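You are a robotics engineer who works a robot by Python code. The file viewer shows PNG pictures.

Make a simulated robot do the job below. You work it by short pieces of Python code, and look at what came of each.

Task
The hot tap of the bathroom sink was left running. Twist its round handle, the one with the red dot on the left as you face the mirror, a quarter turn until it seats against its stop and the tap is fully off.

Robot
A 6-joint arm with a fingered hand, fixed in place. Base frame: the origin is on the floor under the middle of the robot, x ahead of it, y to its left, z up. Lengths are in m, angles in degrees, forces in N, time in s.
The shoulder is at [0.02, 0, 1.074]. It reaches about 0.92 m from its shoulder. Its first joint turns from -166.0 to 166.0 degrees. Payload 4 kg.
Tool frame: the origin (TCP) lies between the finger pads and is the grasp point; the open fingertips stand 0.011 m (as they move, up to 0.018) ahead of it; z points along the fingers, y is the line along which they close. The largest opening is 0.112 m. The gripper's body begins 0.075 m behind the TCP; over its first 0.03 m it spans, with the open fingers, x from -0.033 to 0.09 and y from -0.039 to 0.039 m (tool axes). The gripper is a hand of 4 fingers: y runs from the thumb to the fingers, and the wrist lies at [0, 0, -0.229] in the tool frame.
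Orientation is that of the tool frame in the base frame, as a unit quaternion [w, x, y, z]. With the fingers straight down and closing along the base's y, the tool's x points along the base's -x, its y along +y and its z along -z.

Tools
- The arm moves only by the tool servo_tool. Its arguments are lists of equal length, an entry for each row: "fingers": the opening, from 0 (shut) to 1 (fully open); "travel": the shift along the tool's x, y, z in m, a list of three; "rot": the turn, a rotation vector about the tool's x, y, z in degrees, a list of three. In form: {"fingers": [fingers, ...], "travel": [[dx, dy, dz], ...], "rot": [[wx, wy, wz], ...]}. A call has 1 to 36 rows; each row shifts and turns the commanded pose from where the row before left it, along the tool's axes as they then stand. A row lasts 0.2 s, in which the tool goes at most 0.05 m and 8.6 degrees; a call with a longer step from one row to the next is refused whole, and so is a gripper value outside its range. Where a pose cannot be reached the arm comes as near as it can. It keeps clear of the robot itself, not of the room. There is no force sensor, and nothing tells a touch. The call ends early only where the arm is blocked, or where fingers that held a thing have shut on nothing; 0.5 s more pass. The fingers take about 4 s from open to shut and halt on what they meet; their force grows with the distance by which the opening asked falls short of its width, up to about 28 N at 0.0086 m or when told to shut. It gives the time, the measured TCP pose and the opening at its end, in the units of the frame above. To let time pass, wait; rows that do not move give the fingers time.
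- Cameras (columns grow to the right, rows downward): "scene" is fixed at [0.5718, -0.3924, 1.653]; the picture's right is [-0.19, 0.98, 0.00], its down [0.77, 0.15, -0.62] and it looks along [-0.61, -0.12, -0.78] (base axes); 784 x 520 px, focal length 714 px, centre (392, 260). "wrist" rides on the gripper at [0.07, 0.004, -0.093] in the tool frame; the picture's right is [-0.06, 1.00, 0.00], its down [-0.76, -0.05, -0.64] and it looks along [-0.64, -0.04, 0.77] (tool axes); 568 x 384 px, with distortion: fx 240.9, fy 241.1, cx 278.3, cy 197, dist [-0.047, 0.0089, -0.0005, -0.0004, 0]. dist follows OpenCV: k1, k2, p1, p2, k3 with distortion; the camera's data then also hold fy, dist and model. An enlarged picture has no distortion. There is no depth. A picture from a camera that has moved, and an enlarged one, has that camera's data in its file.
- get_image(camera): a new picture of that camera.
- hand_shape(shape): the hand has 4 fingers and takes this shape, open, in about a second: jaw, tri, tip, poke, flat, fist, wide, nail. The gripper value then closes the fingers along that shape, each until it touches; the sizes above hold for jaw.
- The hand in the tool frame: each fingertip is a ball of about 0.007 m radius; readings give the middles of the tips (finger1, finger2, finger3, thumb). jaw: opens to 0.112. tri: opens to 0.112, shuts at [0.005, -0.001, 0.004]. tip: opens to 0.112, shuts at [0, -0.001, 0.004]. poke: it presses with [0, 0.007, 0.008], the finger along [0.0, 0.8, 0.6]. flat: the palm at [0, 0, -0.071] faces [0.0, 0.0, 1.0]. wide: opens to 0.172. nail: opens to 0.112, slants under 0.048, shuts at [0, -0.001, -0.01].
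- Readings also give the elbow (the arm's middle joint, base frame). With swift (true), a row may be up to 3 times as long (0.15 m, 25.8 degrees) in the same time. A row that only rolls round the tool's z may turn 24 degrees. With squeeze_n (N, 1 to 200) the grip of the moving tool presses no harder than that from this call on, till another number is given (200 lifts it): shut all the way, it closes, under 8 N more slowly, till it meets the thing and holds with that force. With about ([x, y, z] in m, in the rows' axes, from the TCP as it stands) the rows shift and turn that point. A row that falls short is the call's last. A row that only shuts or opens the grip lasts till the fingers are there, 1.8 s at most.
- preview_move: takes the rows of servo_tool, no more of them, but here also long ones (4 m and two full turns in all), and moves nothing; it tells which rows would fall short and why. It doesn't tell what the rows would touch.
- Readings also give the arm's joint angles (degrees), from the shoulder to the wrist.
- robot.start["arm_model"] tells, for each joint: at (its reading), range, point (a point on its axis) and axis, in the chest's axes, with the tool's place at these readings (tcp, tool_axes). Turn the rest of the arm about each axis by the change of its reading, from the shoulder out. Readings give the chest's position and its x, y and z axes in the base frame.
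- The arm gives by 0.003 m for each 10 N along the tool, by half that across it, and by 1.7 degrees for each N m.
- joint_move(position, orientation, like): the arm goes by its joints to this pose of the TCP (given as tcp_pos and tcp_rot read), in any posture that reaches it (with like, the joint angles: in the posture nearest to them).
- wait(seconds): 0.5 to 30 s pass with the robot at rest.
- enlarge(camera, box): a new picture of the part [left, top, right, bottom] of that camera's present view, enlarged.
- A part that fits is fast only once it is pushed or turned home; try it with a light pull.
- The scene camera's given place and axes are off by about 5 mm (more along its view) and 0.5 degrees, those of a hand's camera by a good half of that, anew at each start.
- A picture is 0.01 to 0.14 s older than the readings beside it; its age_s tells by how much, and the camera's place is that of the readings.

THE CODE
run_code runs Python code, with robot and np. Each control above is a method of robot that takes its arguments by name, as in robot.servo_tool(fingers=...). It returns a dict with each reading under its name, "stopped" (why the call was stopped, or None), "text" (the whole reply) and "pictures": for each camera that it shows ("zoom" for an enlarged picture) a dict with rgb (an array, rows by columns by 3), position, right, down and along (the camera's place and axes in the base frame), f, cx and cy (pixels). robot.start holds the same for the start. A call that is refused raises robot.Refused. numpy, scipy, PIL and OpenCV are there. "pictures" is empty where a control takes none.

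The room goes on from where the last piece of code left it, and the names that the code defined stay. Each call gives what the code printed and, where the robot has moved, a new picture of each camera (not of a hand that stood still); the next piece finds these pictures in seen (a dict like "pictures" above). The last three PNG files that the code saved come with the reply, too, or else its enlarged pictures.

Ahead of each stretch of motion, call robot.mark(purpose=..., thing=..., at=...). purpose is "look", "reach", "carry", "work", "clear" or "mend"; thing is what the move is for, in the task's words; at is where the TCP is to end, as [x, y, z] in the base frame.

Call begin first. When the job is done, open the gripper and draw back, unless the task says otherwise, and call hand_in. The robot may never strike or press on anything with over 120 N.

Request:
begin()

```text
The code runs in /workdir/runs/start0.
clock: 0.0
tcp_pos: [0.2499, -0.3119, 1.1536]
tcp_rot: [-0.001, 0.001, 1.0, 0.0]
width: 0.1117
shape: jaw
fingertips: [[0.0193, 0.0621, 0.0056], [0.0, 0.0622, 0.0052], [-0.02, 0.0619, 0.0059], [0.0002, -0.0648, 0.0033]]
joint angles: [53.7, 8.3, 0.0, 102.4, -0.1, 69.3, -143.5]
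elbow: [0.0771, -0.0775, 1.4497]
chest position: [0.0003, -0.0013, 1.0746]
chest axes: [[1.0, -0.0002, 0.0], [0.0002, 1.0, 0.0], [0.0, 0.0, 1.0]]
at 0 s; pictures: scene, wrist
```

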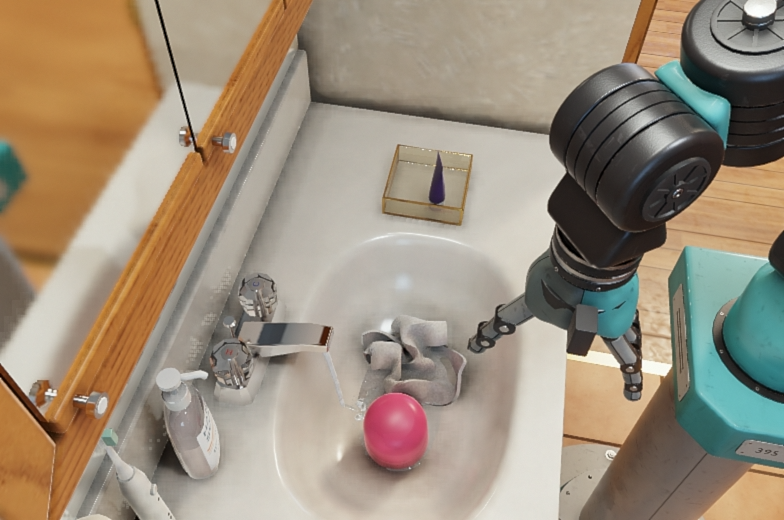

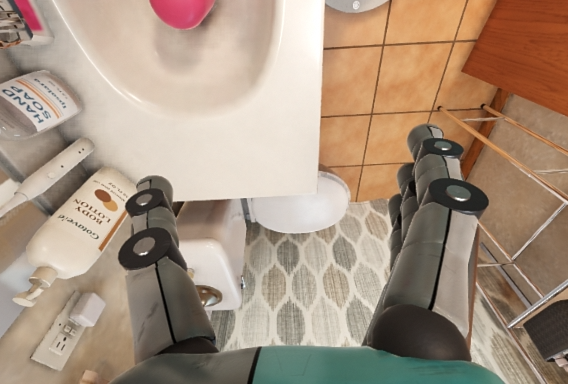

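```python
print(robot.start.keys())
print(robot.start['arm_model'])
for k,v in robot.start['pictures'].items():
    print(k,{a:b for a,b in v.items() if a!='rgb'})
r=robot.enlarge(camera='scene',box=[180,250,360,420])
print(r['text'])
z1=r['pictures']['zoom']
r=robot.enlarge(camera='scene',box=[195,325,275,410])
z2=r['pictures']['zoom']
r=robot.enlarge(camera='wrist',box=[0,0,120,90])
z3=r['pictures']['zoom']
```

```text
dict_keys(['stopped', 'text', 'clock', 'tcp_pos', 'tcp_rot', 'width', 'shape', 'fingertips', 'joint angles', 'elbow', 'chest position', 'chest axes', 'pictures', 'arm_model'])
{'at': [53.69, 8.3, 0.0, 102.38, -0.13, 69.32, -143.54], 'range': [[-164.0, 164.0], [-84.0, 118.0], [0.0, 0.0], [2.0, 147.0], [-84.0, 84.0], [-115.0, 115.0], [-172.0, 172.0]], 'point': [[0.02, 0.0, -0.1647], [0.02, 0.0, 0.0], [0.03, -0.0136, 0.1153], [0.075, -0.0749, 0.379], [0.2069, -0.2543, 0.3348], [0.25, -0.3127, 0.3074], [0.2501, -0.3127, 0.2374]], 'axis': [[0.0, 0.0, -1.0], [0.8058, 0.5922, 0.0], [0.0, 0.0, 0.0], [0.8058, 0.5922, 0.0], [-0.2091, 0.2846, -0.9356], [0.8045, 0.5939, 0.0008], [0.0006, 0.0005, -1.0]], 'slides': [False, False, False, False, False, False, False], 'tcp': [0.2502, -0.3126, 0.0787], 'tool_axes': [[-1.0, 0.0004, -0.0006], [0.0004, 1.0, 0.0005], [0.0006, 0.0005, -1.0]]}
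scene {'position': array([ 0.5718, -0.3924,  1.653 ]), 'right': array([-0.1915,  0.9815,  0.    ]), 'down': array([ 0.77  ,  0.1503, -0.6201]), 'along': array([-0.6086, -0.1188, -0.7845]), 'f': 714.3, 'cx': 392.0, 'cy': 260.0, 'age_s': 0.064}
wrist {'position': array([ 0.1802, -0.3085,  1.2471]), 'right': array([6.490e-02, 9.979e-01, 7.000e-04]), 'down': array([ 0.7644, -0.0501,  0.6429]), 'along': array([ 0.6416, -0.0411, -0.766 ]), 'f': 240.9, 'cx': 278.3, 'cy': 197.0, 'fy': 241.1, 'dist': array([-0.047 ,  0.0089, -0.0005, -0.0004,  0.    ]), 'model': 'radial', 'age_s': 0.037}
3.06 times; it has an f, cx and cy of its own
at 5 s; pictures: 002_zoom.png, 003_zoom.png, 004_zoom.png
```

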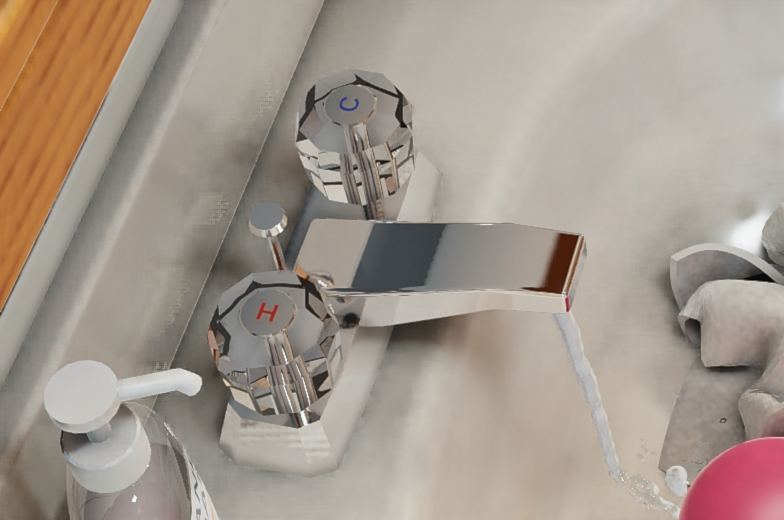

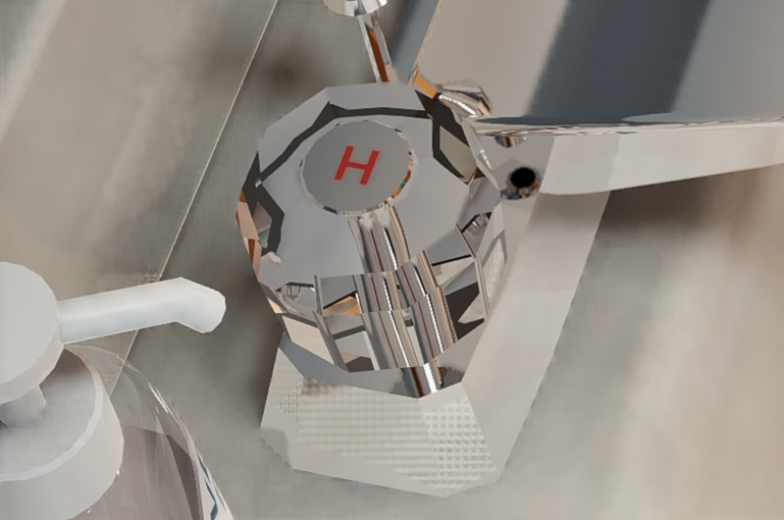

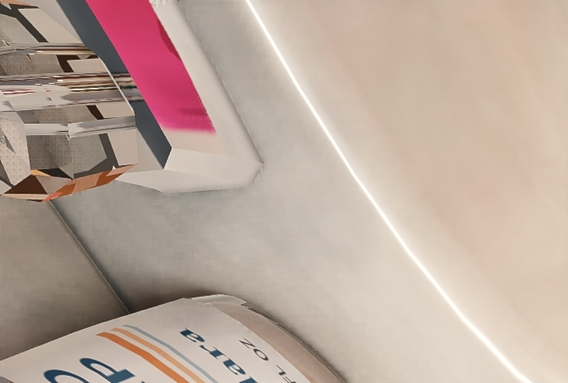

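```python
import cv2
from scipy.spatial.transform import Rotation as Rot
from PIL import Image
def ray(c,u,v):
    if 'dist' in c and c['dist'] is not None:
        K=np.array([[c['f'],0,c['cx']],[0,c.get('fy',c['f']),c['cy']],[0,0,1]])
        x,y=cv2.undistortPoints(np.array([[[u,v]]],float),K,np.array(c['dist'])).ravel()
    else:
        x,y=(u-c['cx'])/c['f'],(v-c['cy'])/c['f']
    d=x*np.array(c['right'])+y*np.array(c['down'])+np.array(c['along'])
    return np.array(c['position']),d/np.linalg.norm(d)
def tri(*rs):
    A=np.zeros((3,3));b=np.zeros(3)
    for o,d in rs:
        M=np.eye(3)-np.outer(d,d);A+=M;b+=M@o
    p=np.linalg.solve(A,b)
    return p,[np.linalg.norm(np.cross(p-o,d)) for o,d in rs]
def onz(c,u,v,z):
    o,d=ray(c,u,v);return o+d*(z-o[2])/d[2]
def ony(c,u,v,y):
    o,d=ray(c,u,v);return o+d*(y-o[1])/d[1]
def proj(c,p):
    q=np.array(p)-c['position'];x,y,z=q@c['right'],q@c['down'],q@c['along']
    if 'dist' in c and c['dist'] is not None:
        K=np.array([[c['f'],0,c['cx']],[0,c.get('fy',c['f']),c['cy']],[0,0,1]])
        return cv2.projectPoints(np.array([[x,y,z]],float),np.zeros(3),np.zeros(3),K,np.array(c['dist']))[0].ravel()
    return np.array([c['cx']+c['f']*x/z,c['cy']+c['f']*y/z])
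np.set_printoptions(precision=4,suppress=True)
S=robot.start['pictures']['scene'];W=robot.start['pictures']['wrist']
print({a:b for a,b in z3.items() if a!='rgb'})
print(tri(ray(z2,497,481),ray(z3,263,162)))
print(tri(ray(z2,445,497),ray(z3,254,185)))
z4=robot.enlarge(camera='wrist',box=[0,40,180,240])['pictures']['zoom']
z5=robot.enlarge(camera='scene',box=[20,340,290,520])['pictures']['zoom']
z6=robot.enlarge(camera='scene',box=[120,20,420,220])['pictures']['zoom']
```

```text
{'position': array([ 0.1803, -0.3084,  1.2471]), 'right': array([0.0646, 0.9979, 0.0007]), 'down': array([ 0.7644, -0.0499,  0.6429]), 'along': array([ 0.6416, -0.041 , -0.766 ]), 'f': 931.0, 'cx': 1168.9, 'cy': 806.9, 'age_s': 0.038}
(array([ 0.1965, -0.6452,  0.831 ]), [np.float64(0.0012557895708576953), np.float64(0.0012557895708576912)])
(array([ 0.2026, -0.6541,  0.8311]), [np.float64(0.0019393293046261516), np.float64(0.0019393293046260393)])
at 10 s; pictures: 005_zoom.png, 006_zoom.png, 007_zoom.png
```

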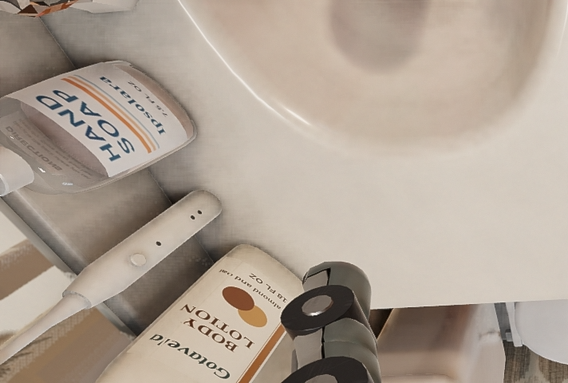

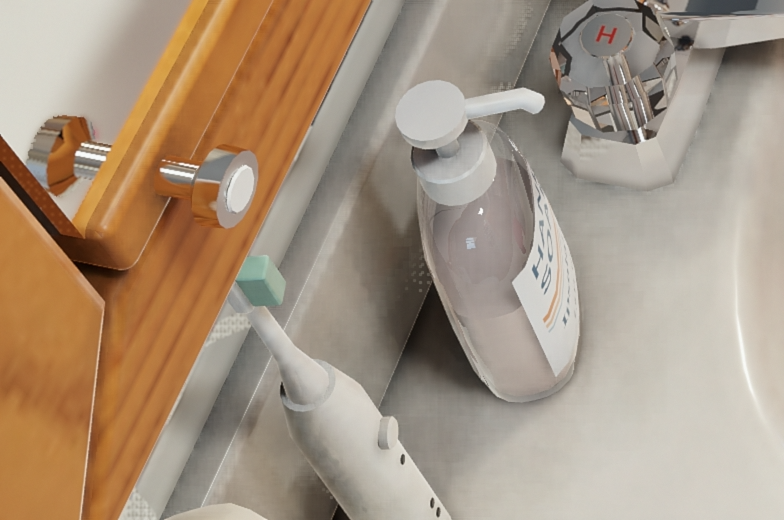

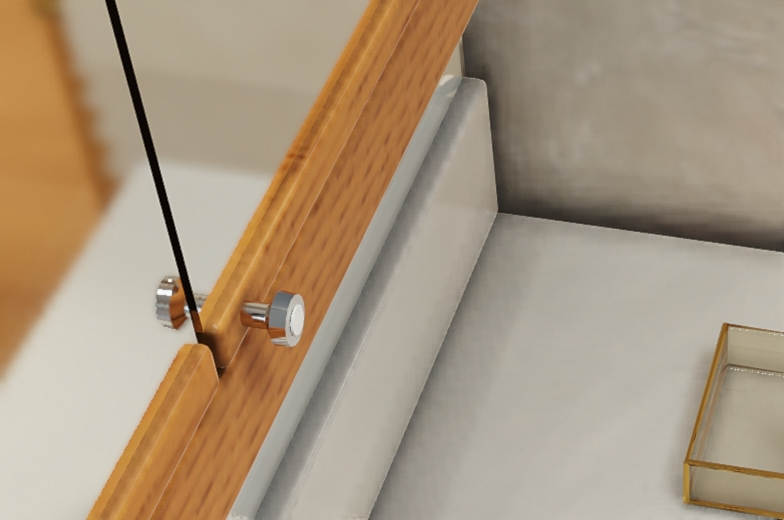

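```python
for z in [0.88,0.89,0.90,0.91,0.92]:
    h=onz(z1,267,312,z);c=onz(z1,349,104,z);print(z,h,c,np.linalg.norm(h-c))
print('base',[onz(z2,*p,0.831) for p in [(497,481),(445,497),(293,468),(260,433)]])
print('splash',onz(z6,498,212,.831),onz(z6,370,519,.831),onz(z5,375,410,.831))
print('toothbrush btn',tri(ray(z5,389,432),ray(z4,138,260)))
print('toothbrush dot',tri(ray(z5,403,459),ray(z4,158,244)))
print('soap label corner',tri(ray(z5,513,283),ray(z4,108,178)))
print('soap label corner',tri(ray(z5,556,376),ray(z4,192,137)))
print('front edge',onz(S,560,500,.831),onz(S,566,360,.831),onz(W,317,194,.831),onz(W,324,10,.831))
for y in [-.66,-.67,-.68,-.69,-.70]:
    print(y,'pump',ony(z5,431,110,y),'rod',ony(z1,267,215,y))
for y in [-.6,-.62,-.64,-.66,-.68,-.70]:
    print(y,'knobs',ony(z5,240,188,y),ony(z6,296,319,y), 'cab lower edge',ony(z6,470,20,y),ony(z6,230,515,y))
print('splash top',ony(z6,486,82,-.725),ony(z6,463,76,-.745))
```

```text
0.88 [ 0.1553 -0.6815  0.88  ] [ 0.0475 -0.681   0.88  ] 0.10778391640627642
0.89 [ 0.1606 -0.6777  0.89  ] [ 0.0543 -0.6773  0.89  ] 0.10638955784992106
0.9 [ 0.166 -0.674  0.9  ] [ 0.061  -0.6736  0.9   ] 0.1049951992935656
0.91 [ 0.1714 -0.6702  0.91  ] [ 0.0678 -0.6698  0.91  ] 0.10360084073721013
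0.92 [ 0.1768 -0.6665  0.92  ] [ 0.0746 -0.6661  0.92  ] 0.10220648218085471
base [array([ 0.1954, -0.6462,  0.831 ]), array([ 0.2009, -0.6556,  0.831 ]), array([ 0.2007, -0.6886,  0.831 ]), array([ 0.1943, -0.6981,  0.831 ])]
splash [-0.3908 -0.7275  0.831 ] [-0.1051 -0.7286  0.831 ] [ 0.3158 -0.7338  0.831 ]
toothbrush btn (array([ 0.3615, -0.6739,  0.9505]), [np.float64(0.0028342386090617123), np.float64(0.0028342386090619022)])
toothbrush dot (array([ 0.362 , -0.6755,  0.9253]), [np.float64(0.002690297571449181), np.float64(0.0026902975714491826)])
soap label corner (array([ 0.2962, -0.6566,  0.9398]), [np.float64(0.0015162998934210741), np.float64(0.0015162998934211103)])
soap label corner (array([ 0.2971, -0.6571,  0.8488]), [np.float64(0.003987394365619981), np.float64(0.003987394365620013)])
front edge [ 0.2448 -0.2578  0.831 ] [ 0.0553 -0.2591  0.831 ] [ 0.5257 -0.2439  0.831 ] [ 0.1949 -0.2455  0.831 ]
-0.66 pump [ 0.2906 -0.66    1.0612] rod [ 0.1663 -0.66    0.9742]
-0.67 pump [ 0.2801 -0.67    1.039 ] rod [ 0.1511 -0.67    0.9488]
-0.68 pump [ 0.2696 -0.68    1.0169] rod [ 0.1359 -0.68    0.9235]
-0.69 pump [ 0.2591 -0.69    0.9948] rod [ 0.1208 -0.69    0.8981]
-0.7 pump [ 0.2486 -0.7     0.9727] rod [ 0.1056 -0.7     0.8727]
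-0.6 knobs [ 0.4119 -0.6     1.2643] [ 0.1745 -0.6     1.2613] cab lower edge [-0.0172 -0.6     1.2416] [ 0.2424 -0.6     1.2452]
-0.62 knobs [ 0.3965 -0.62    1.2268] [ 0.1362 -0.62    1.2236] cab lower edge [-0.0739 -0.62    1.2019] [ 0.2106 -0.62    1.2059]
-0.64 knobs [ 0.381  -0.64    1.1894] [ 0.098  -0.64    1.1859] cab lower edge [-0.1307 -0.64    1.1623] [ 0.1789 -0.64    1.1666]
-0.66 knobs [ 0.3656 -0.66    1.1519] [ 0.0597 -0.66    1.1481] cab lower edge [-0.1874 -0.66    1.1226] [ 0.1471 -0.66    1.1274]
-0.68 knobs [ 0.3502 -0.68    1.1145] [ 0.0214 -0.68    1.1104] cab lower edge [-0.2441 -0.68    1.083 ] [ 0.1154 -0.68    1.0881]
-0.7 knobs [ 0.3348 -0.7     1.077 ] [-0.0168 -0.7     1.0727] cab lower edge [-0.3009 -0.7     1.0434] [ 0.0837 -0.7     1.0488]
splash top [-0.3886 -0.725   0.9376] [-0.4026 -0.745   0.9297]
at 10 s; pictures: none, as the robot has not moved
```

```python
print(onz(z6,140,162,.831),onz(z6,5,372,.831),onz(z6,265,175,.831),onz(S,5,298,.831))
print(onz(S,548,134,.831))
z7=robot.enlarge(camera='scene',box=[440,30,784,420])['pictures']['zoom']
z8=robot.enlarge(camera='scene',box=[0,0,330,330])['pictures']['zoom']
z9=robot.enlarge(camera='wrist',box=[0,220,240,384])['pictures']['zoom']
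```

```text
[-0.3952 -0.9884  0.831 ] [-0.1799 -0.9925  0.831 ] [-0.3983 -0.8974  0.831 ] [ 0.1054 -1.0385  0.831 ]
[-0.3855 -0.3083  0.831 ]
at 15 s; pictures: 008_zoom.png, 009_zoom.png, 010_zoom.png
```

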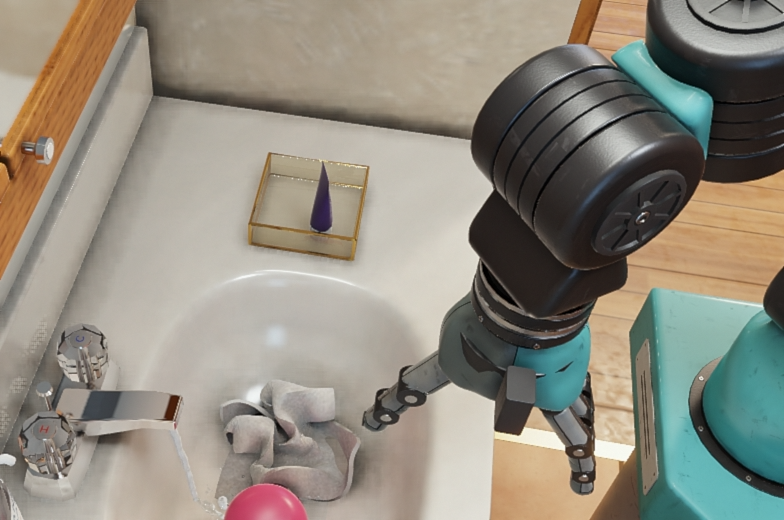

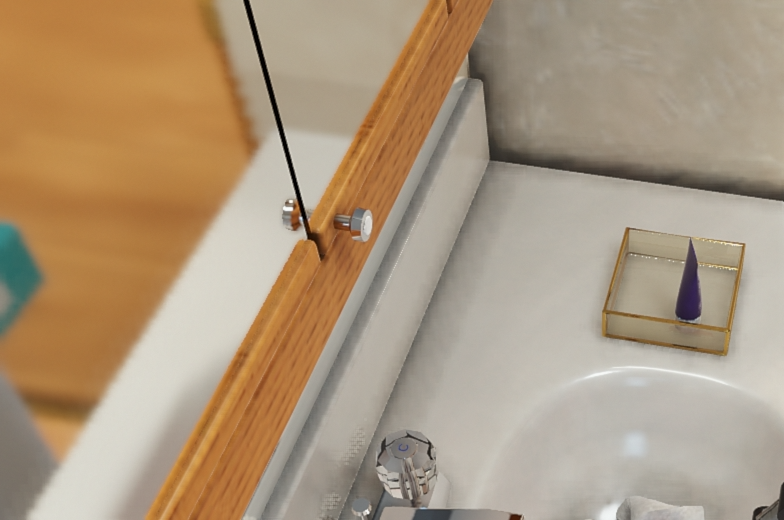

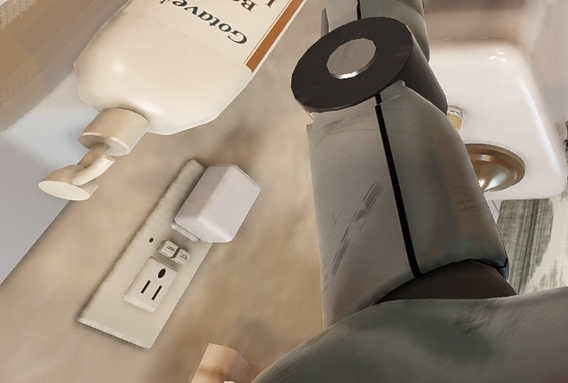

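```python
AM=robot.start['arm_model'];CH=np.array([0,0,1.074])
P=np.array(AM['point'])+CH;AX=np.array(AM['axis'])
p,e=tri(ray(S,757,14),(P[4],AX[4]));print('J5 top',p,e,(p-P[4])@AX[4])
p,e=tri(ray(z7,641,217),(P[5],AX[5]));print('J6 end',p,e,(p-P[5])@AX[5])
def circ(c,a,r,n=48):
    a=np.array(a,float);a/=np.linalg.norm(a);u=np.cross(a,[1,0,0.01]);u/=np.linalg.norm(u);v=np.cross(a,u)
    t=np.linspace(0,2*np.pi,n);return np.array(c)+r*(np.outer(np.cos(t),u)+np.outer(np.sin(t),v))
def draw(im,c,pts,col=(0,255,0)):
    q=np.array([proj(c,p) for p in pts]).round().astype(np.int32);cv2.polylines(im,[q],False,col,1,cv2.LINE_AA)
im=z7['rgb'].copy()
for s in [-.045,0,.045]:
    draw(im,z7,circ(P[5]+s*AX[5],AX[5],.043));draw(im,z7,circ(P[4]+s*AX[4],AX[4],.043),(255,255,0))
Image.fromarray(im).save('a.png')
# top-down rectification
def rect(c,cen,half,n=600):
    g=np.linspace(-half,half,n)
    X,Y=np.meshgrid(cen[0]-g,cen[1]+g)   # as a user facing the mirror sees it
    Q=np.stack([X,Y,np.full_like(X,cen[2])],-1)-c['position']
    u=c['cx']+c['f']*(Q@c['right'])/(Q@c['along']);v=c['cy']+c['f']*(Q@c['down'])/(Q@c['along'])
    return cv2.remap(c['rgb'],u.astype(np.float32),v.astype(np.float32),cv2.INTER_CUBIC)
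zc=robot.enlarge(camera='scene',box=[215,255,295,340])['pictures']['zoom']
H=onz(z2,357,166,.903);C=onz(z1,349,104,.903);print(H,C)
Image.fromarray(np.hstack([rect(z2,H,.02),rect(zc,C,.02)])).save('b.png')
zs=robot.enlarge(camera='scene',box=[205,295,345,388])['pictures']['zoom']
Image.fromarray(zs['rgb']).save('c.png')
```

```text
J5 top [ 0.2143 -0.2677  1.4433] [np.float64(0.002847655901246155), np.float64(0.0028477506361897537)] -0.03767507190002633
J6 end [ 0.2822 -0.2921  1.3791] [np.float64(0.0034336665838623206), np.float64(0.0034335594995564284)] 0.038117248327391925
[ 0.1678 -0.6726  0.903 ] [ 0.0631 -0.6724  0.903 ]
at 20 s; pictures: a.png, b.png, c.png
```

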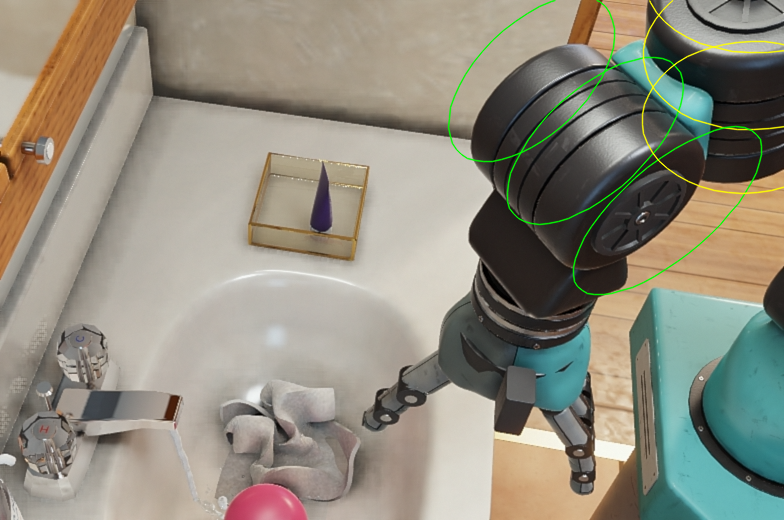

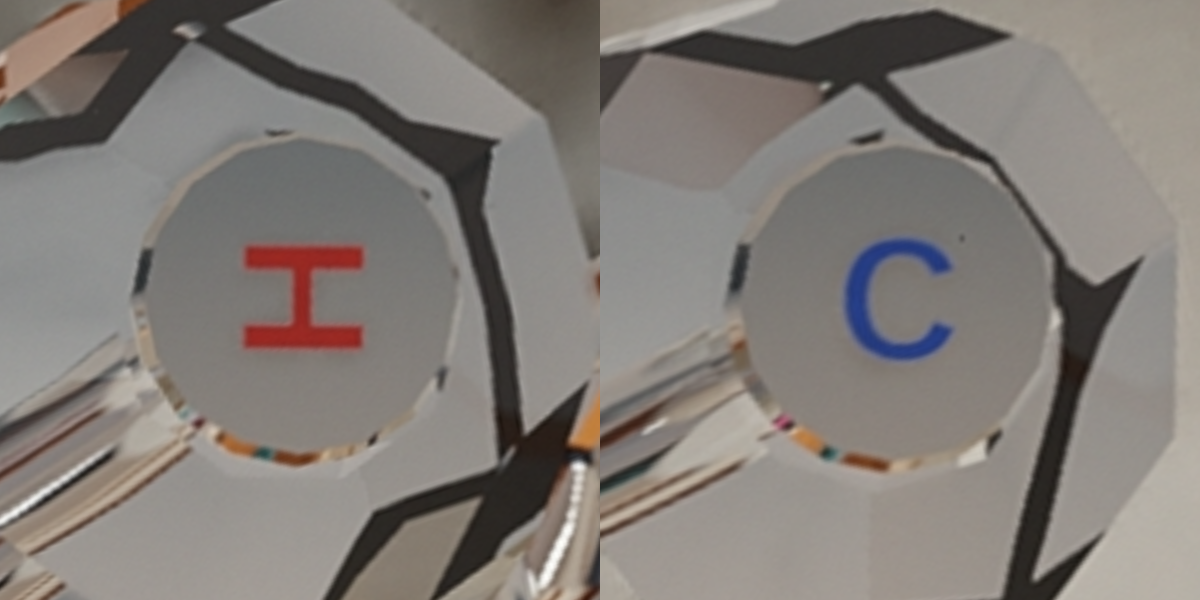

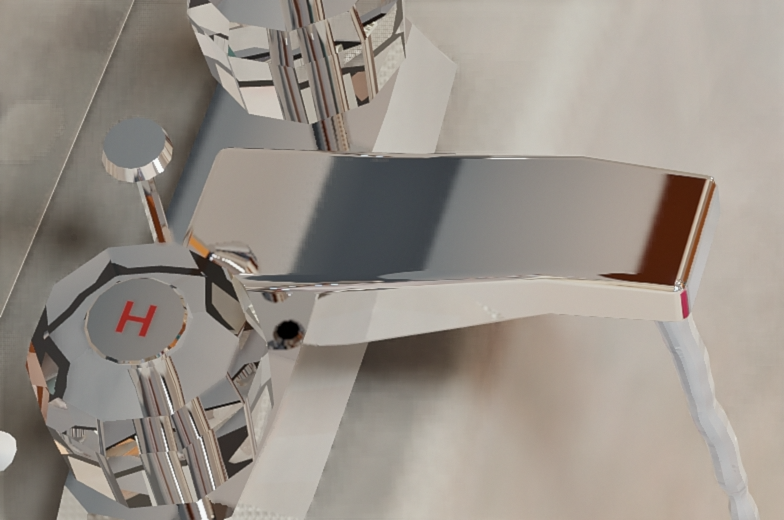

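```python
fb=onz(zs,457,65,.831);print('far base corner',fb,(fb[0]+.1954)/2)
xm=(fb[0]+.1954)/2
from scipy.optimize import brentq,least_squares
for a,b in [((222,149),(185,255)),((335,154),(290,277)),((462,157),(422,277)),((583,157),(550,278)),((712,177),(680,287))]:
    z=brentq(lambda z:(onz(zs,*a,z)[0]+onz(zs,*b,z)[0])/2-xm,.7,1.1);print(onz(zs,*a,z),onz(zs,*b,z))
z=brentq(lambda z:onz(zs,135,143,z)[0]-xm,.7,1.1);print('rod',onz(zs,135,143,z))
z=brentq(lambda z:(onz(z2,357,166,z)[0]+onz(z1,349,104,z)[0])/2-xm,.7,1.1);print('H',onz(z2,357,166,z),onz(z1,349,104,z))
H=onz(z2,357,166,z)
im=z2['rgb'].copy();im3=z3['rgb'].copy()
for dz,r,col in [(0,.011,(0,255,0)),(-.009,.0235,(255,255,0)),(-.02,.027,(0,255,255)),(-.043,.0235,(255,0,255))]:
    draw(im,z2,circ(H+[0,0,dz],[0,0,1],r),col);draw(im3,z3,circ(H+[0,0,dz],[0,0,1],r),col)
Image.fromarray(im).save('a.png');Image.fromarray(im3).save('b.png');Image.fromarray(zc['rgb']).save('c.png')
for z in [1.0,1.01,1.02]: print('nozzle',onz(z1,195,378,z),onz(z1,82,393,z))
print('soap base',onz(z5,530,402,.831),onz(z4,195,135,.831),onz(z4,130,62,.831))
```

```text
far base corner [ 0.0436 -0.6453  0.831 ] 0.11950865602582599
[ 0.1049 -0.6788  0.8746] [ 0.1341 -0.678   0.8746]
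[ 0.1026 -0.6519  0.8769] [ 0.1364 -0.6519  0.8769]
[ 0.1032 -0.6201  0.8858] [ 0.1358 -0.6199  0.8858]
[ 0.1034 -0.5906  0.8946] [ 0.1356 -0.5894  0.8946]
[ 0.1049 -0.56    0.8977] [ 0.1341 -0.5599  0.8977]
rod [ 0.1195 -0.6911  0.8952]
H [ 0.1714 -0.6701  0.9097] [ 0.0676 -0.6699  0.9097]
nozzle [ 0.2492 -0.652   1.    ] [ 0.262  -0.6873  1.    ]
nozzle [ 0.2542 -0.648   1.01  ] [ 0.2667 -0.6828  1.01  ]
nozzle [ 0.2591 -0.644   1.02  ] [ 0.2715 -0.6783  1.02  ]
soap base [ 0.3006 -0.673   0.831 ] [ 0.3025 -0.6642  0.831 ] [ 0.2396 -0.6822  0.831 ]
at 20 s; pictures: a.png, b.png, c.png
```

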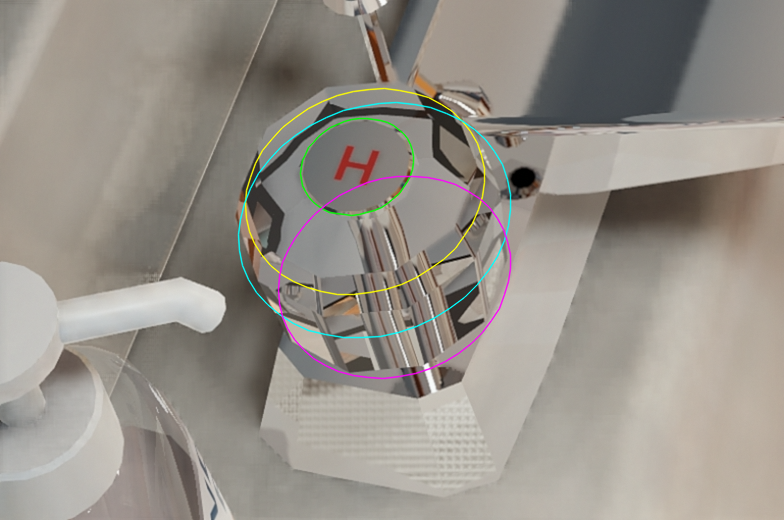

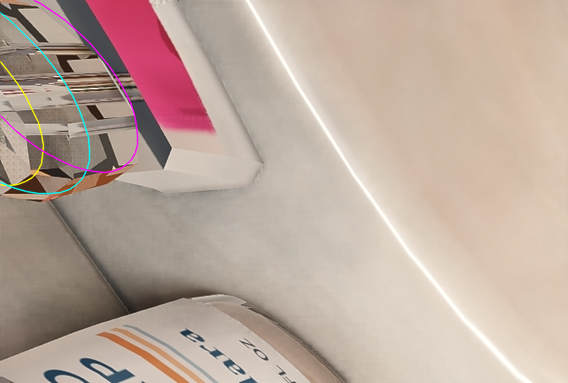

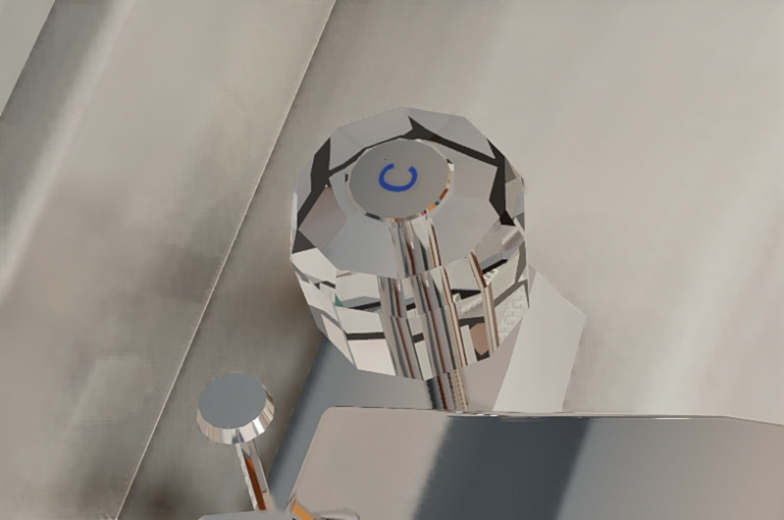

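```python
za=robot.enlarge(camera='wrist',box=[50,330,130,384])['pictures']['zoom']
zb=robot.enlarge(camera='scene',box=[0,340,150,520])['pictures']['zoom']
zd=robot.enlarge(camera='scene',box=[160,100,280,180])['pictures']['zoom']
for px in [(209,344),(232,349),(195,378),(258,368)]:
    print(px,[ony(z9,*px,y) for y in (-.75,-.64,-.62)])
```

```text
(209, 344) [array([ 0.7422, -0.75  ,  1.1103]), array([ 0.6022, -0.64  ,  1.1443]), array([ 0.5768, -0.62  ,  1.1505])]
(232, 349) [array([ 0.7753, -0.75  ,  1.1066]), array([ 0.6271, -0.64  ,  1.1416]), array([ 0.6002, -0.62  ,  1.1479])]
(195, 378) [array([ 0.7468, -0.75  ,  1.1341]), array([ 0.6057, -0.64  ,  1.1623]), array([ 0.58  , -0.62  ,  1.1674])]
(258, 368) [array([ 0.8265, -0.75  ,  1.111 ]), array([ 0.6655, -0.64  ,  1.1449]), array([ 0.6362, -0.62  ,  1.151 ])]
at 24 s; pictures: 013_zoom.png, 014_zoom.png, 015_zoom.png
```

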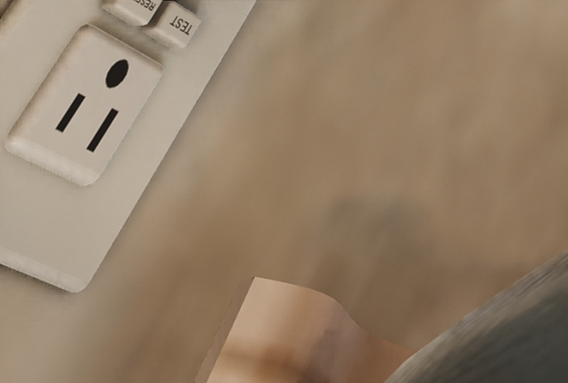

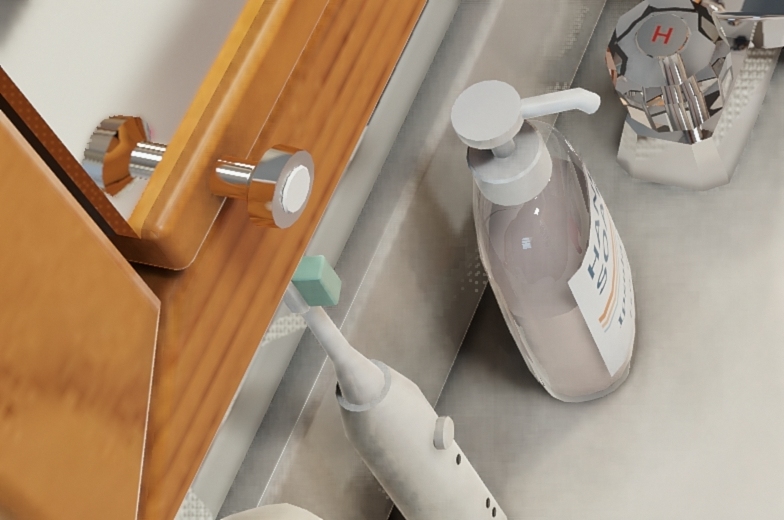

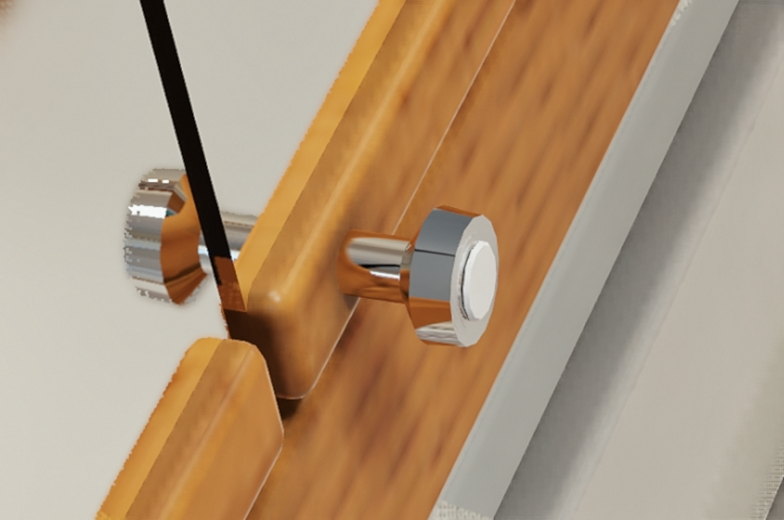

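```python
Q0=np.array(AM['at']);T0=np.array(AM['tcp'])+CH;R00=np.array(AM['tool_axes']).T
RNG=np.array(AM['range'])
def fk(q):
    R=np.eye(3);t=np.zeros(3);pts=[];axs=[]
    for i in range(7):
        pts.append(R@P[i]+t);axs.append(R@AX[i])
        if i==2: continue
        Ri=Rot.from_rotvec(AX[i]/np.linalg.norm(AX[i])*np.radians(q[i]-Q0[i])).as_matrix()
        t=R@(P[i]-Ri@P[i])+t;R=R@Ri
    return R@T0+t,R@R00,np.array(pts),np.array(axs)
IDX=[0,1,3,4,5,6]
def ik(p,R,q0):
    def f(x):
        q=np.zeros(7);q[IDX]=x;pp,RR,_,_=fk(q)
        return np.r_[(pp-p)*10,Rot.from_matrix(RR@R.T).as_rotvec()]
    s=least_squares(f,np.array(q0)[IDX]);q=np.zeros(7);q[IDX]=s.x;return q,np.linalg.norm(s.fun)
RD=np.diag([-1.,1,-1])
def Rz(a): return Rot.from_euler('z',a,degrees=True).as_matrix()
def ori(az,lean,laz):
    a=np.radians(laz);ax=np.array([-np.sin(a),np.cos(a),0])
    return Rot.from_rotvec(ax*np.radians(lean)).as_matrix()@Rz(az-90)@RD
def boxd(p,lo,hi): return np.linalg.norm(np.maximum(np.maximum(np.array(lo)-p,p-np.array(hi)),0),axis=-1)
def cab(q):
    _,_,pts,axs=fk(q)
    c=np.vstack([circ(pts[i]+s*axs[i],axs[i],.037,24) for i in (4,5) for s in (-.036,0,.036)])
    return min(boxd(c,[-1,-1,1.175],[1,-.633,2]).min(),boxd(c,[-1,-1,1.235],[1,-.595,2]).min())
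print(onz(z8,30,519,.831),onz(z8,150,315,.831))
for az,lean,laz in [(70,10,135),(70,15,135),(70,20,135),(70,25,135),(70,20,145),(70,25,145),(60,25,140),(60,30,140)]:
    print(az,lean,laz);q=np.array([77,50,0,60,0,60,-150.])
    for t in (0,45,95):
        R=Rz(-t)@ori(az,lean,laz);q,e=ik(np.array([.173,-.665,.90]),R,q);print('  ',t,q.round(0),round(e,4),fk(q)[2][5],round(cab(q),3))
```

```text
[ 0.1496 -0.9925  0.831 ] [-0.0947 -0.9977  0.831 ]
70 10 135
   0 [  80.   62.    0.   53.  -10.   56. -141.] 0.0 [ 0.1449 -0.6369  1.1252] 0.011
   45 [  76.   61.    0.   56.    4.   53. -104.] 0.0 [ 0.1729 -0.6252  1.1252] 0.012
   95 [ 71.  68.   0.  42.  23.  65. -68.] 0.0 [ 0.2034 -0.6394  1.1252] 0.009
70 15 135
   0 [  81.   60.    0.   60.  -13.   47. -141.] 0.0 [ 0.1311 -0.6231  1.1209] 0.018
   45 [  75.   58.    0.   64.    5.   44. -104.] 0.0 [ 0.1729 -0.6058  1.1209] 0.02
   95 [ 69.  67.   0.  45.  29.  60. -71.] 0.0 [ 0.2183 -0.6269  1.1209] 0.012
70 20 135
   0 [  83.   58.    0.   66.  -16.   39. -141.] 0.0 [ 0.1176 -0.6097  1.1149] 0.028
   45 [  75.   56.    0.   71.    6.   34. -104.] 0.0 [ 0.1729 -0.5867  1.1149] 0.034
   95 [ 67.  66.   0.  47.  35.  55. -73.] 0.0 [ 0.2329 -0.6146  1.1149] 0.021
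70 25 135
   0 [  84.   56.    0.   71.  -18.   31. -142.] 0.0 [ 0.1046 -0.5966  1.1072] 0.04
   45 [  74.   54.    0.   77.    7.   25. -104.] 0.0 [ 0.1729 -0.5683  1.1073] 0.051
   95 [ 65.  66.   0.  49.  40.  50. -74.] 0.0 [ 0.247  -0.6028  1.1073] 0.033
70 20 145
   0 [  84.   60.    0.   62.  -21.   43. -138.] 0.0 [ 0.1089 -0.6201  1.1149] 0.023
   45 [  76.   55.    0.   72.    1.   33. -102.] 0.0 [ 0.1594 -0.5879  1.1149] 0.034
   95 [ 68.  62.   0.  56.  27.  49. -66.] 0.0 [ 0.2232 -0.605   1.1149] 0.024
70 25 145
   0 [  86.   58.    0.   67.  -24.   36. -139.] 0.0 [ 0.0938 -0.6095  1.1072] 0.034
   45 [  76.   53.    0.   78.    2.   24. -102.] 0.0 [ 0.1562 -0.5698  1.1072] 0.051
   95 [ 66.  62.   0.  59.  31.  43. -66.] 0.0 [ 0.2351 -0.5909  1.1073] 0.037
60 25 140
   0 [  85.   57.    0.   69.  -21.   34. -130.] 0.0 [ 0.0989 -0.6028  1.1072] 0.037
   45 [ 75.  53.   0.  77.   5.  25. -93.] 0.0 [ 0.1645 -0.5687  1.1072] 0.051
   95 [ 66.  64.   0.  55.  35.  46. -59.] 0.0 [ 0.2413 -0.5966  1.1073] 0.034
60 30 140
   0 [  87.   56.    0.   73.  -24.   26. -131.] 0.0 [ 0.0854 -0.5915  1.098 ] 0.05
   45 [ 75.  52.   0.  83.   5.  16. -93.] 0.0 [ 0.163 -0.551  1.098] 0.07
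   95 [ 64.  64.   0.  57.  39.  41. -59.] 0.0 [ 0.2538 -0.5841  1.098 ] 0.048
at 24 s; pictures: none, as the robot has not moved
```

```python
def pose(r):
    w,x,y,z=r['tcp_rot'];return np.array(r['tcp_pos']),Rot.from_quat([x,y,z,w]).as_matrix()
def rows(p,R,poses):
    tr=[];ro=[]
    for p1,R1 in poses:
        tr.append((R.T@(p1-p)).tolist());ro.append(np.degrees(Rot.from_matrix(R.T@R1).as_rotvec()).tolist());p,R=p1,R1
    return tr,ro
def ease(n):
    t=np.arange(1,n+1)/n;return t*t*(3-2*t)
def line(p,R,p1,R1,n):
    rv=Rot.from_matrix(R1@R.T).as_rotvec()
    return [(p+(p1-p)*s,Rot.from_rotvec(rv*s).as_matrix()@R) for s in ease(n)]
p,R=pose(robot.start)
RG=ori(70,20,150);p1=np.array([.17,-.55,1.02])
n=11
tr,ro=rows(p,R,line(p,R,p1,RG,n));fi=(1-.3*ease(n)).tolist()
pv=robot.preview_move(fingers=fi,travel=tr,rot=ro);print(pv['text'])
robot.mark(purpose='reach',thing='hot tap handle',at=p1.tolist())
r1=robot.servo_tool(fingers=fi,travel=tr,rot=ro);print(r1['text'])
```

```text
every row is in reach
fingertips at the last pose, as now bent (base frame): [[0.177, -0.488, 1.004], [0.194, -0.494, 1.011], [0.211, -0.5, 1.017], [0.15, -0.611, 1.02]]
clock: 31.3
tcp_pos: [0.1718, -0.5516, 1.0184]
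tcp_rot: [0.166, 0.171, 0.969, -0.058]
width: 0.078
shape: jaw
fingertips: [[0.019, 0.0457, 0.0046], [-0.0002, 0.0451, 0.0046], [-0.0188, 0.045, 0.0047], [0.001, -0.0455, 0.0027]]
joint angles: [84.1, 35.1, 0.0, 89.5, -22.1, 41.2, -137.4]
elbow: [0.0454, -0.252, 1.3706]
joints allow a turn about the tool's z of: [310.0, -30.0]
chest position: [0.0003, -0.0013, 1.0746]
chest axes: [[1.0, 0.0, 0.0], [0.0, 1.0, 0.0], [0.0, 0.0, 1.0]]
at 32 s; pictures: scene, wrist
```

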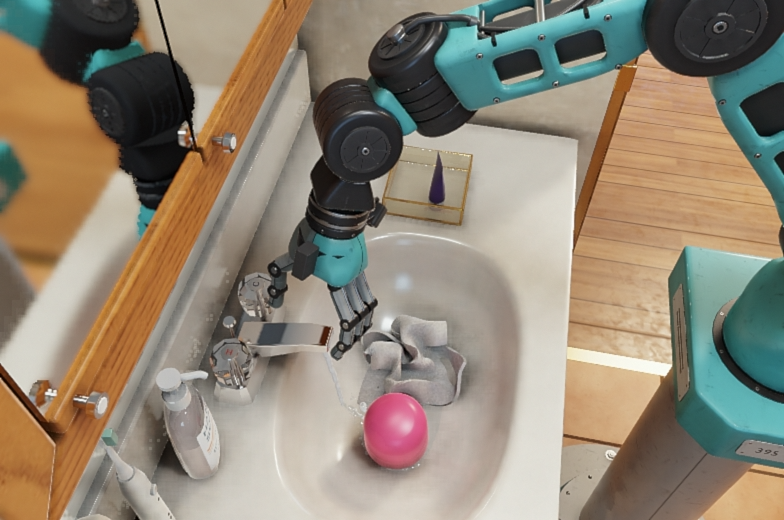

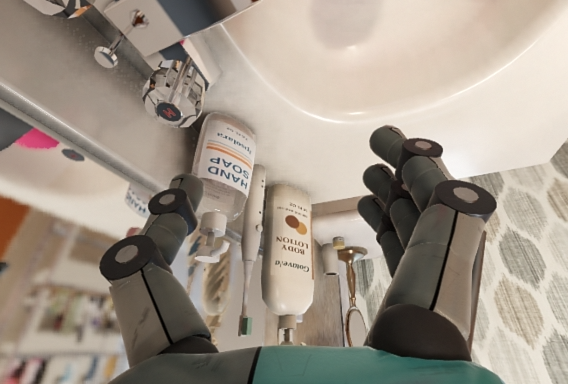

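```python
S1,W1=seen['scene'],seen['wrist']
w1=robot.enlarge(camera='wrist',box=[70,20,240,135])['pictures']['zoom']
w2=robot.enlarge(camera='wrist',box=[130,170,290,280])['pictures']['zoom']
s1=robot.enlarge(camera='scene',box=[200,130,440,380])['pictures']['zoom']
```

```text
at 36 s; pictures: 019_zoom.png, 020_zoom.png, 021_zoom.png
```

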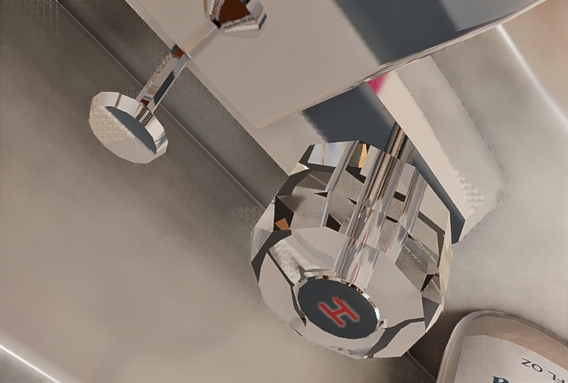

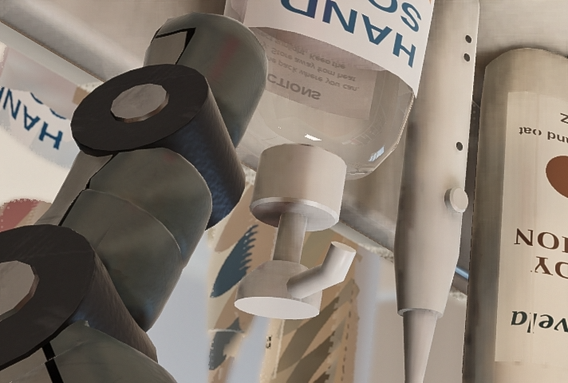

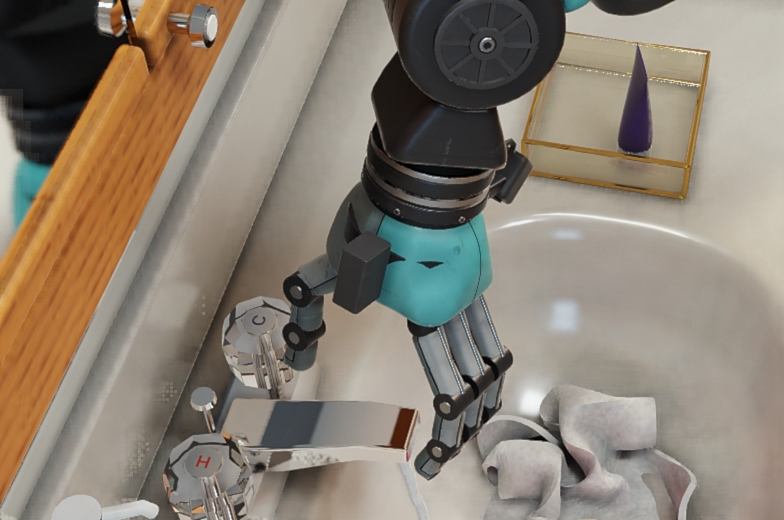

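```python
p,R=pose(r1)
print('H',tri(ray(z2,357,166),ray(w1,338,311)))
print('rod',tri(ray(zs,135,143),ray(w1,122,134)))
print('pump top',tri(ray(z1,81,393),ray(w2,276,307)))
print('nozzle',tri(ray(z1,193,383),ray(w2,343,250)))
print('btn S-W1',tri(ray(z5,389,432),ray(w2,457,200)),'W0-W1',tri(ray(z4,138,260),ray(w2,457,200)))
print('dot S-W1',tri(ray(z5,403,459),ray(w2,460,146)),'W0-W1',tri(ray(z4,158,244),ray(w2,460,146)))
print('spout corner',tri(ray(zs,185,255),ray(w1,257,128)))
def tool(x,p=p,R=R): return R.T@(x-p)
for nm,a,b in [('thumb dip',(293,338),(166,199)),('thumb pip',(296,292),(127,253))]:
    x,e=tri(ray(s1,*a),ray(W1,*b));print(nm,tool(x),e)
    o,d=ray(W1,*b);o=tool(o);d=R.T@d;print(o+d*(0.0095-o[0])/d[0])
for nm,b in [('f dip',(423,146)),('f pip',(465,195))]:
    o,d=ray(W1,*b);o=tool(o);d=R.T@d;print(nm,o+d*(0.028-o[0])/d[0])
p0,R0=pose(robot.start)
def tray(c,u,v,p,R):
    o,d=ray(c,u,v);return R.T@(o-p),R.T@d
print('box',tri(tray(z7,515,400,p0,R0),tray(s1,361,272,p,R)))
im=s1['rgb'].copy()
for t in r1['fingertips']:
    u=proj(s1,p+R@np.array(t));cv2.circle(im,tuple(u.round().astype(int).tolist()),13,(0,255,0),1)
_,_,pts,axs=fk(np.array(r1['joint angles']))
u=proj(s1,pts[5]+.038*axs[5]);cv2.circle(im,tuple(u.round().astype(int).tolist()),5,(0,255,0),1)
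u=proj(s1,W1['position']);cv2.circle(im,tuple(u.round().astype(int).tolist()),5,(255,0,0),1)
Image.fromarray(im).save('a.png')
im=W1['rgb'].copy()
for t in r1['fingertips']:
    u=proj(W1,p+R@np.array(t));cv2.circle(im,tuple(u.round().astype(int).tolist()),14,(0,255,0),1)
Image.fromarray(im).resize((1136,768)).save('b.png')
```

```text
H (array([ 0.175 , -0.6668,  0.9143]), [np.float64(0.0016450057375367124), np.float64(0.0016450057375364945)])
rod (array([ 0.1212, -0.6897,  0.897 ]), [np.float64(0.0007835840444254892), np.float64(0.0007835840444253943)])
pump top (array([ 0.2725, -0.6773,  1.0199]), [np.float64(0.0014194287038485443), np.float64(0.0014194287038486715)])
nozzle (array([ 0.2579, -0.6456,  1.011 ]), [np.float64(0.0020299835803350096), np.float64(0.002029983580335281)])
btn S-W1 (array([ 0.3615, -0.6719,  0.9527]), [np.float64(0.003445908464618081), np.float64(0.0034459084646179905)]) W0-W1 (array([ 0.3614, -0.6684,  0.9519]), [np.float64(0.00020250457983988444), np.float64(0.00020250457983988793)])
dot S-W1 (array([ 0.3621, -0.6731,  0.9272]), [np.float64(0.003749628741840835), np.float64(0.0037496287418406628)]) W0-W1 (array([ 0.3616, -0.6695,  0.927 ]), [np.float64(0.0006435490119408313), np.float64(0.0006435490119407821)])
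spout corner (array([ 0.1383, -0.6736,  0.8784]), [np.float64(0.00305403664142953), np.float64(0.003054036641429519)])
thumb dip [-0.0039 -0.0569 -0.0034] [np.float64(0.00018255925210495282), np.float64(0.00018255925210483478)]
[ 0.0095 -0.0457 -0.0197]
thumb pip [-0.0048 -0.0603 -0.0347] [np.float64(0.0016734898720184275), np.float64(0.0016734898720185622)]
[ 0.0095 -0.0491 -0.0468]
f dip [ 0.028   0.0518 -0.0204]
f pip [ 0.028   0.0507 -0.0469]
box (array([-0.0426, -0.0051, -0.0967]), [np.float64(0.0006866248297496202), np.float64(0.0006866248297496002)])
at 36 s; pictures: a.png, b.png
```

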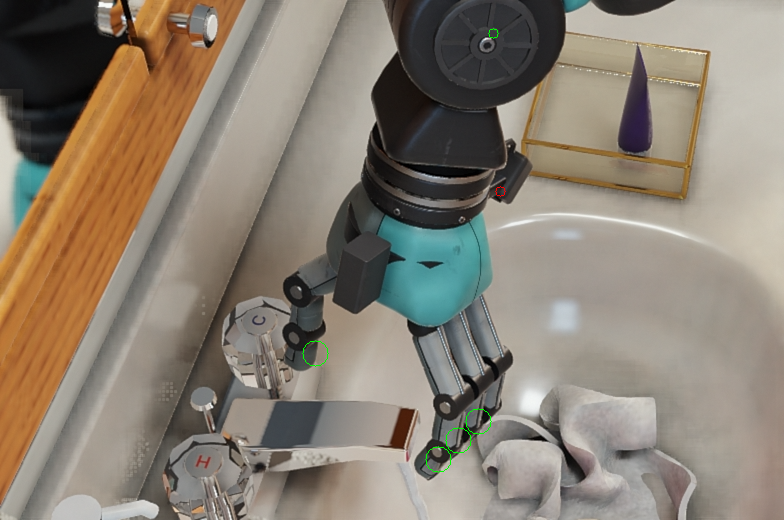

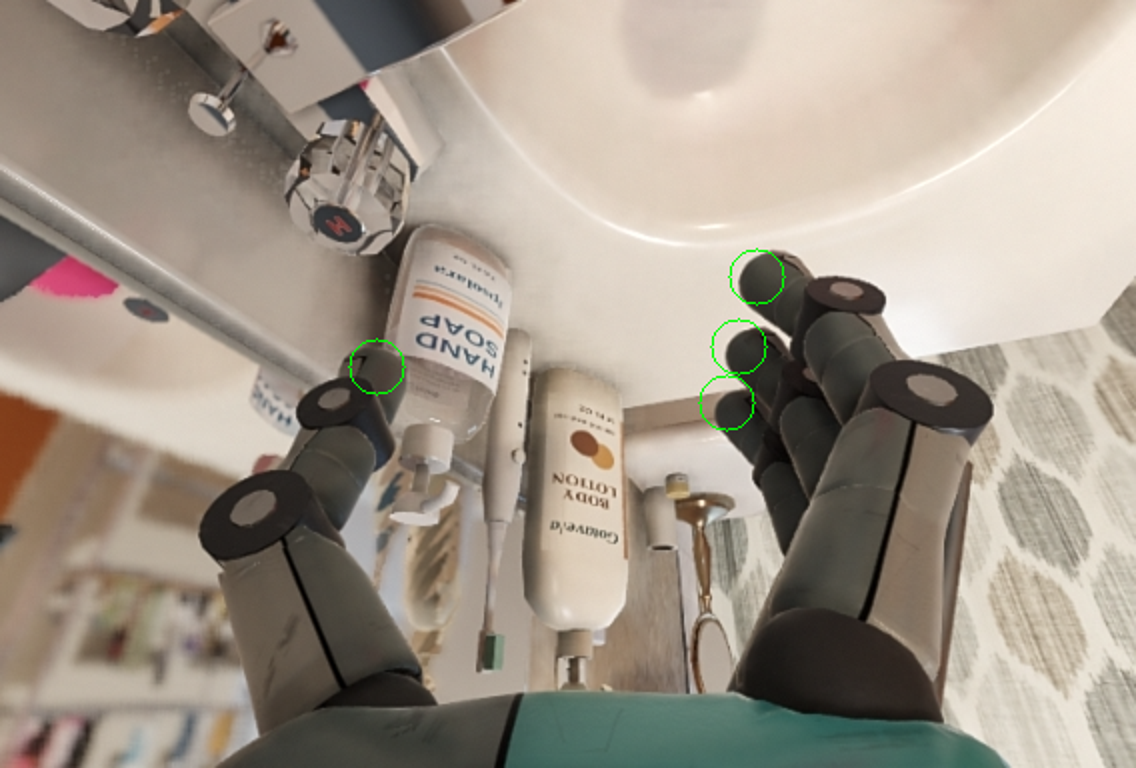

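```python
DS=.0055*S['right']-.002*S['down']
def sray(c,u,v):
    o,d=ray(c,u,v);return o+DS,d
H,e=tri(sray(z2,357,166),ray(w1,338,311));print('H',H,e)
ROD,e=tri(sray(zs,135,143),ray(w1,122,134));print('rod',ROD,e,np.linalg.norm((ROD-H)[:2]))
PUMP,e=tri(sray(z1,81,393),ray(w2,276,307));print(PUMP,e)
NOZ,e=tri(sray(z1,193,383),ray(w2,343,250));print(NOZ,e)
print(tri(sray(z5,389,432),ray(w2,457,200)))
im=w1['rgb'].copy()
for dz,r,col in [(0,.011,(0,255,0)),(-.006,.021,(255,255,0)),(-.015,.0265,(0,255,255)),(-.041,.023,(255,0,255))]:
    draw(im,w1,circ(H+[0,0,dz],[0,0,1],r),col)
draw(im,w1,circ(ROD-[0,0,.002],[0,0,1],.008))
Image.fromarray(im).resize((1136,768)).save('a.png')
```

```text
H [ 0.173  -0.6619  0.9182] [np.float64(0.0004891096026086683), np.float64(0.0004891096026086463)]
rod [ 0.1204 -0.6837  0.9023] [np.float64(2.1883889766175493e-05), np.float64(2.1883889766040242e-05)] 0.05696650976138076
[ 0.269  -0.6732  1.0207] [np.float64(0.0005089849935998922), np.float64(0.0005089849936000368)]
[ 0.2544 -0.6417  1.012 ] [np.float64(0.0008642979746005541), np.float64(0.0008642979746008568)]
(array([ 0.3583, -0.6684,  0.9538]), [np.float64(0.0019016493484148701), np.float64(0.0019016493484149033)])
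at 36 s; pictures: a.png
```

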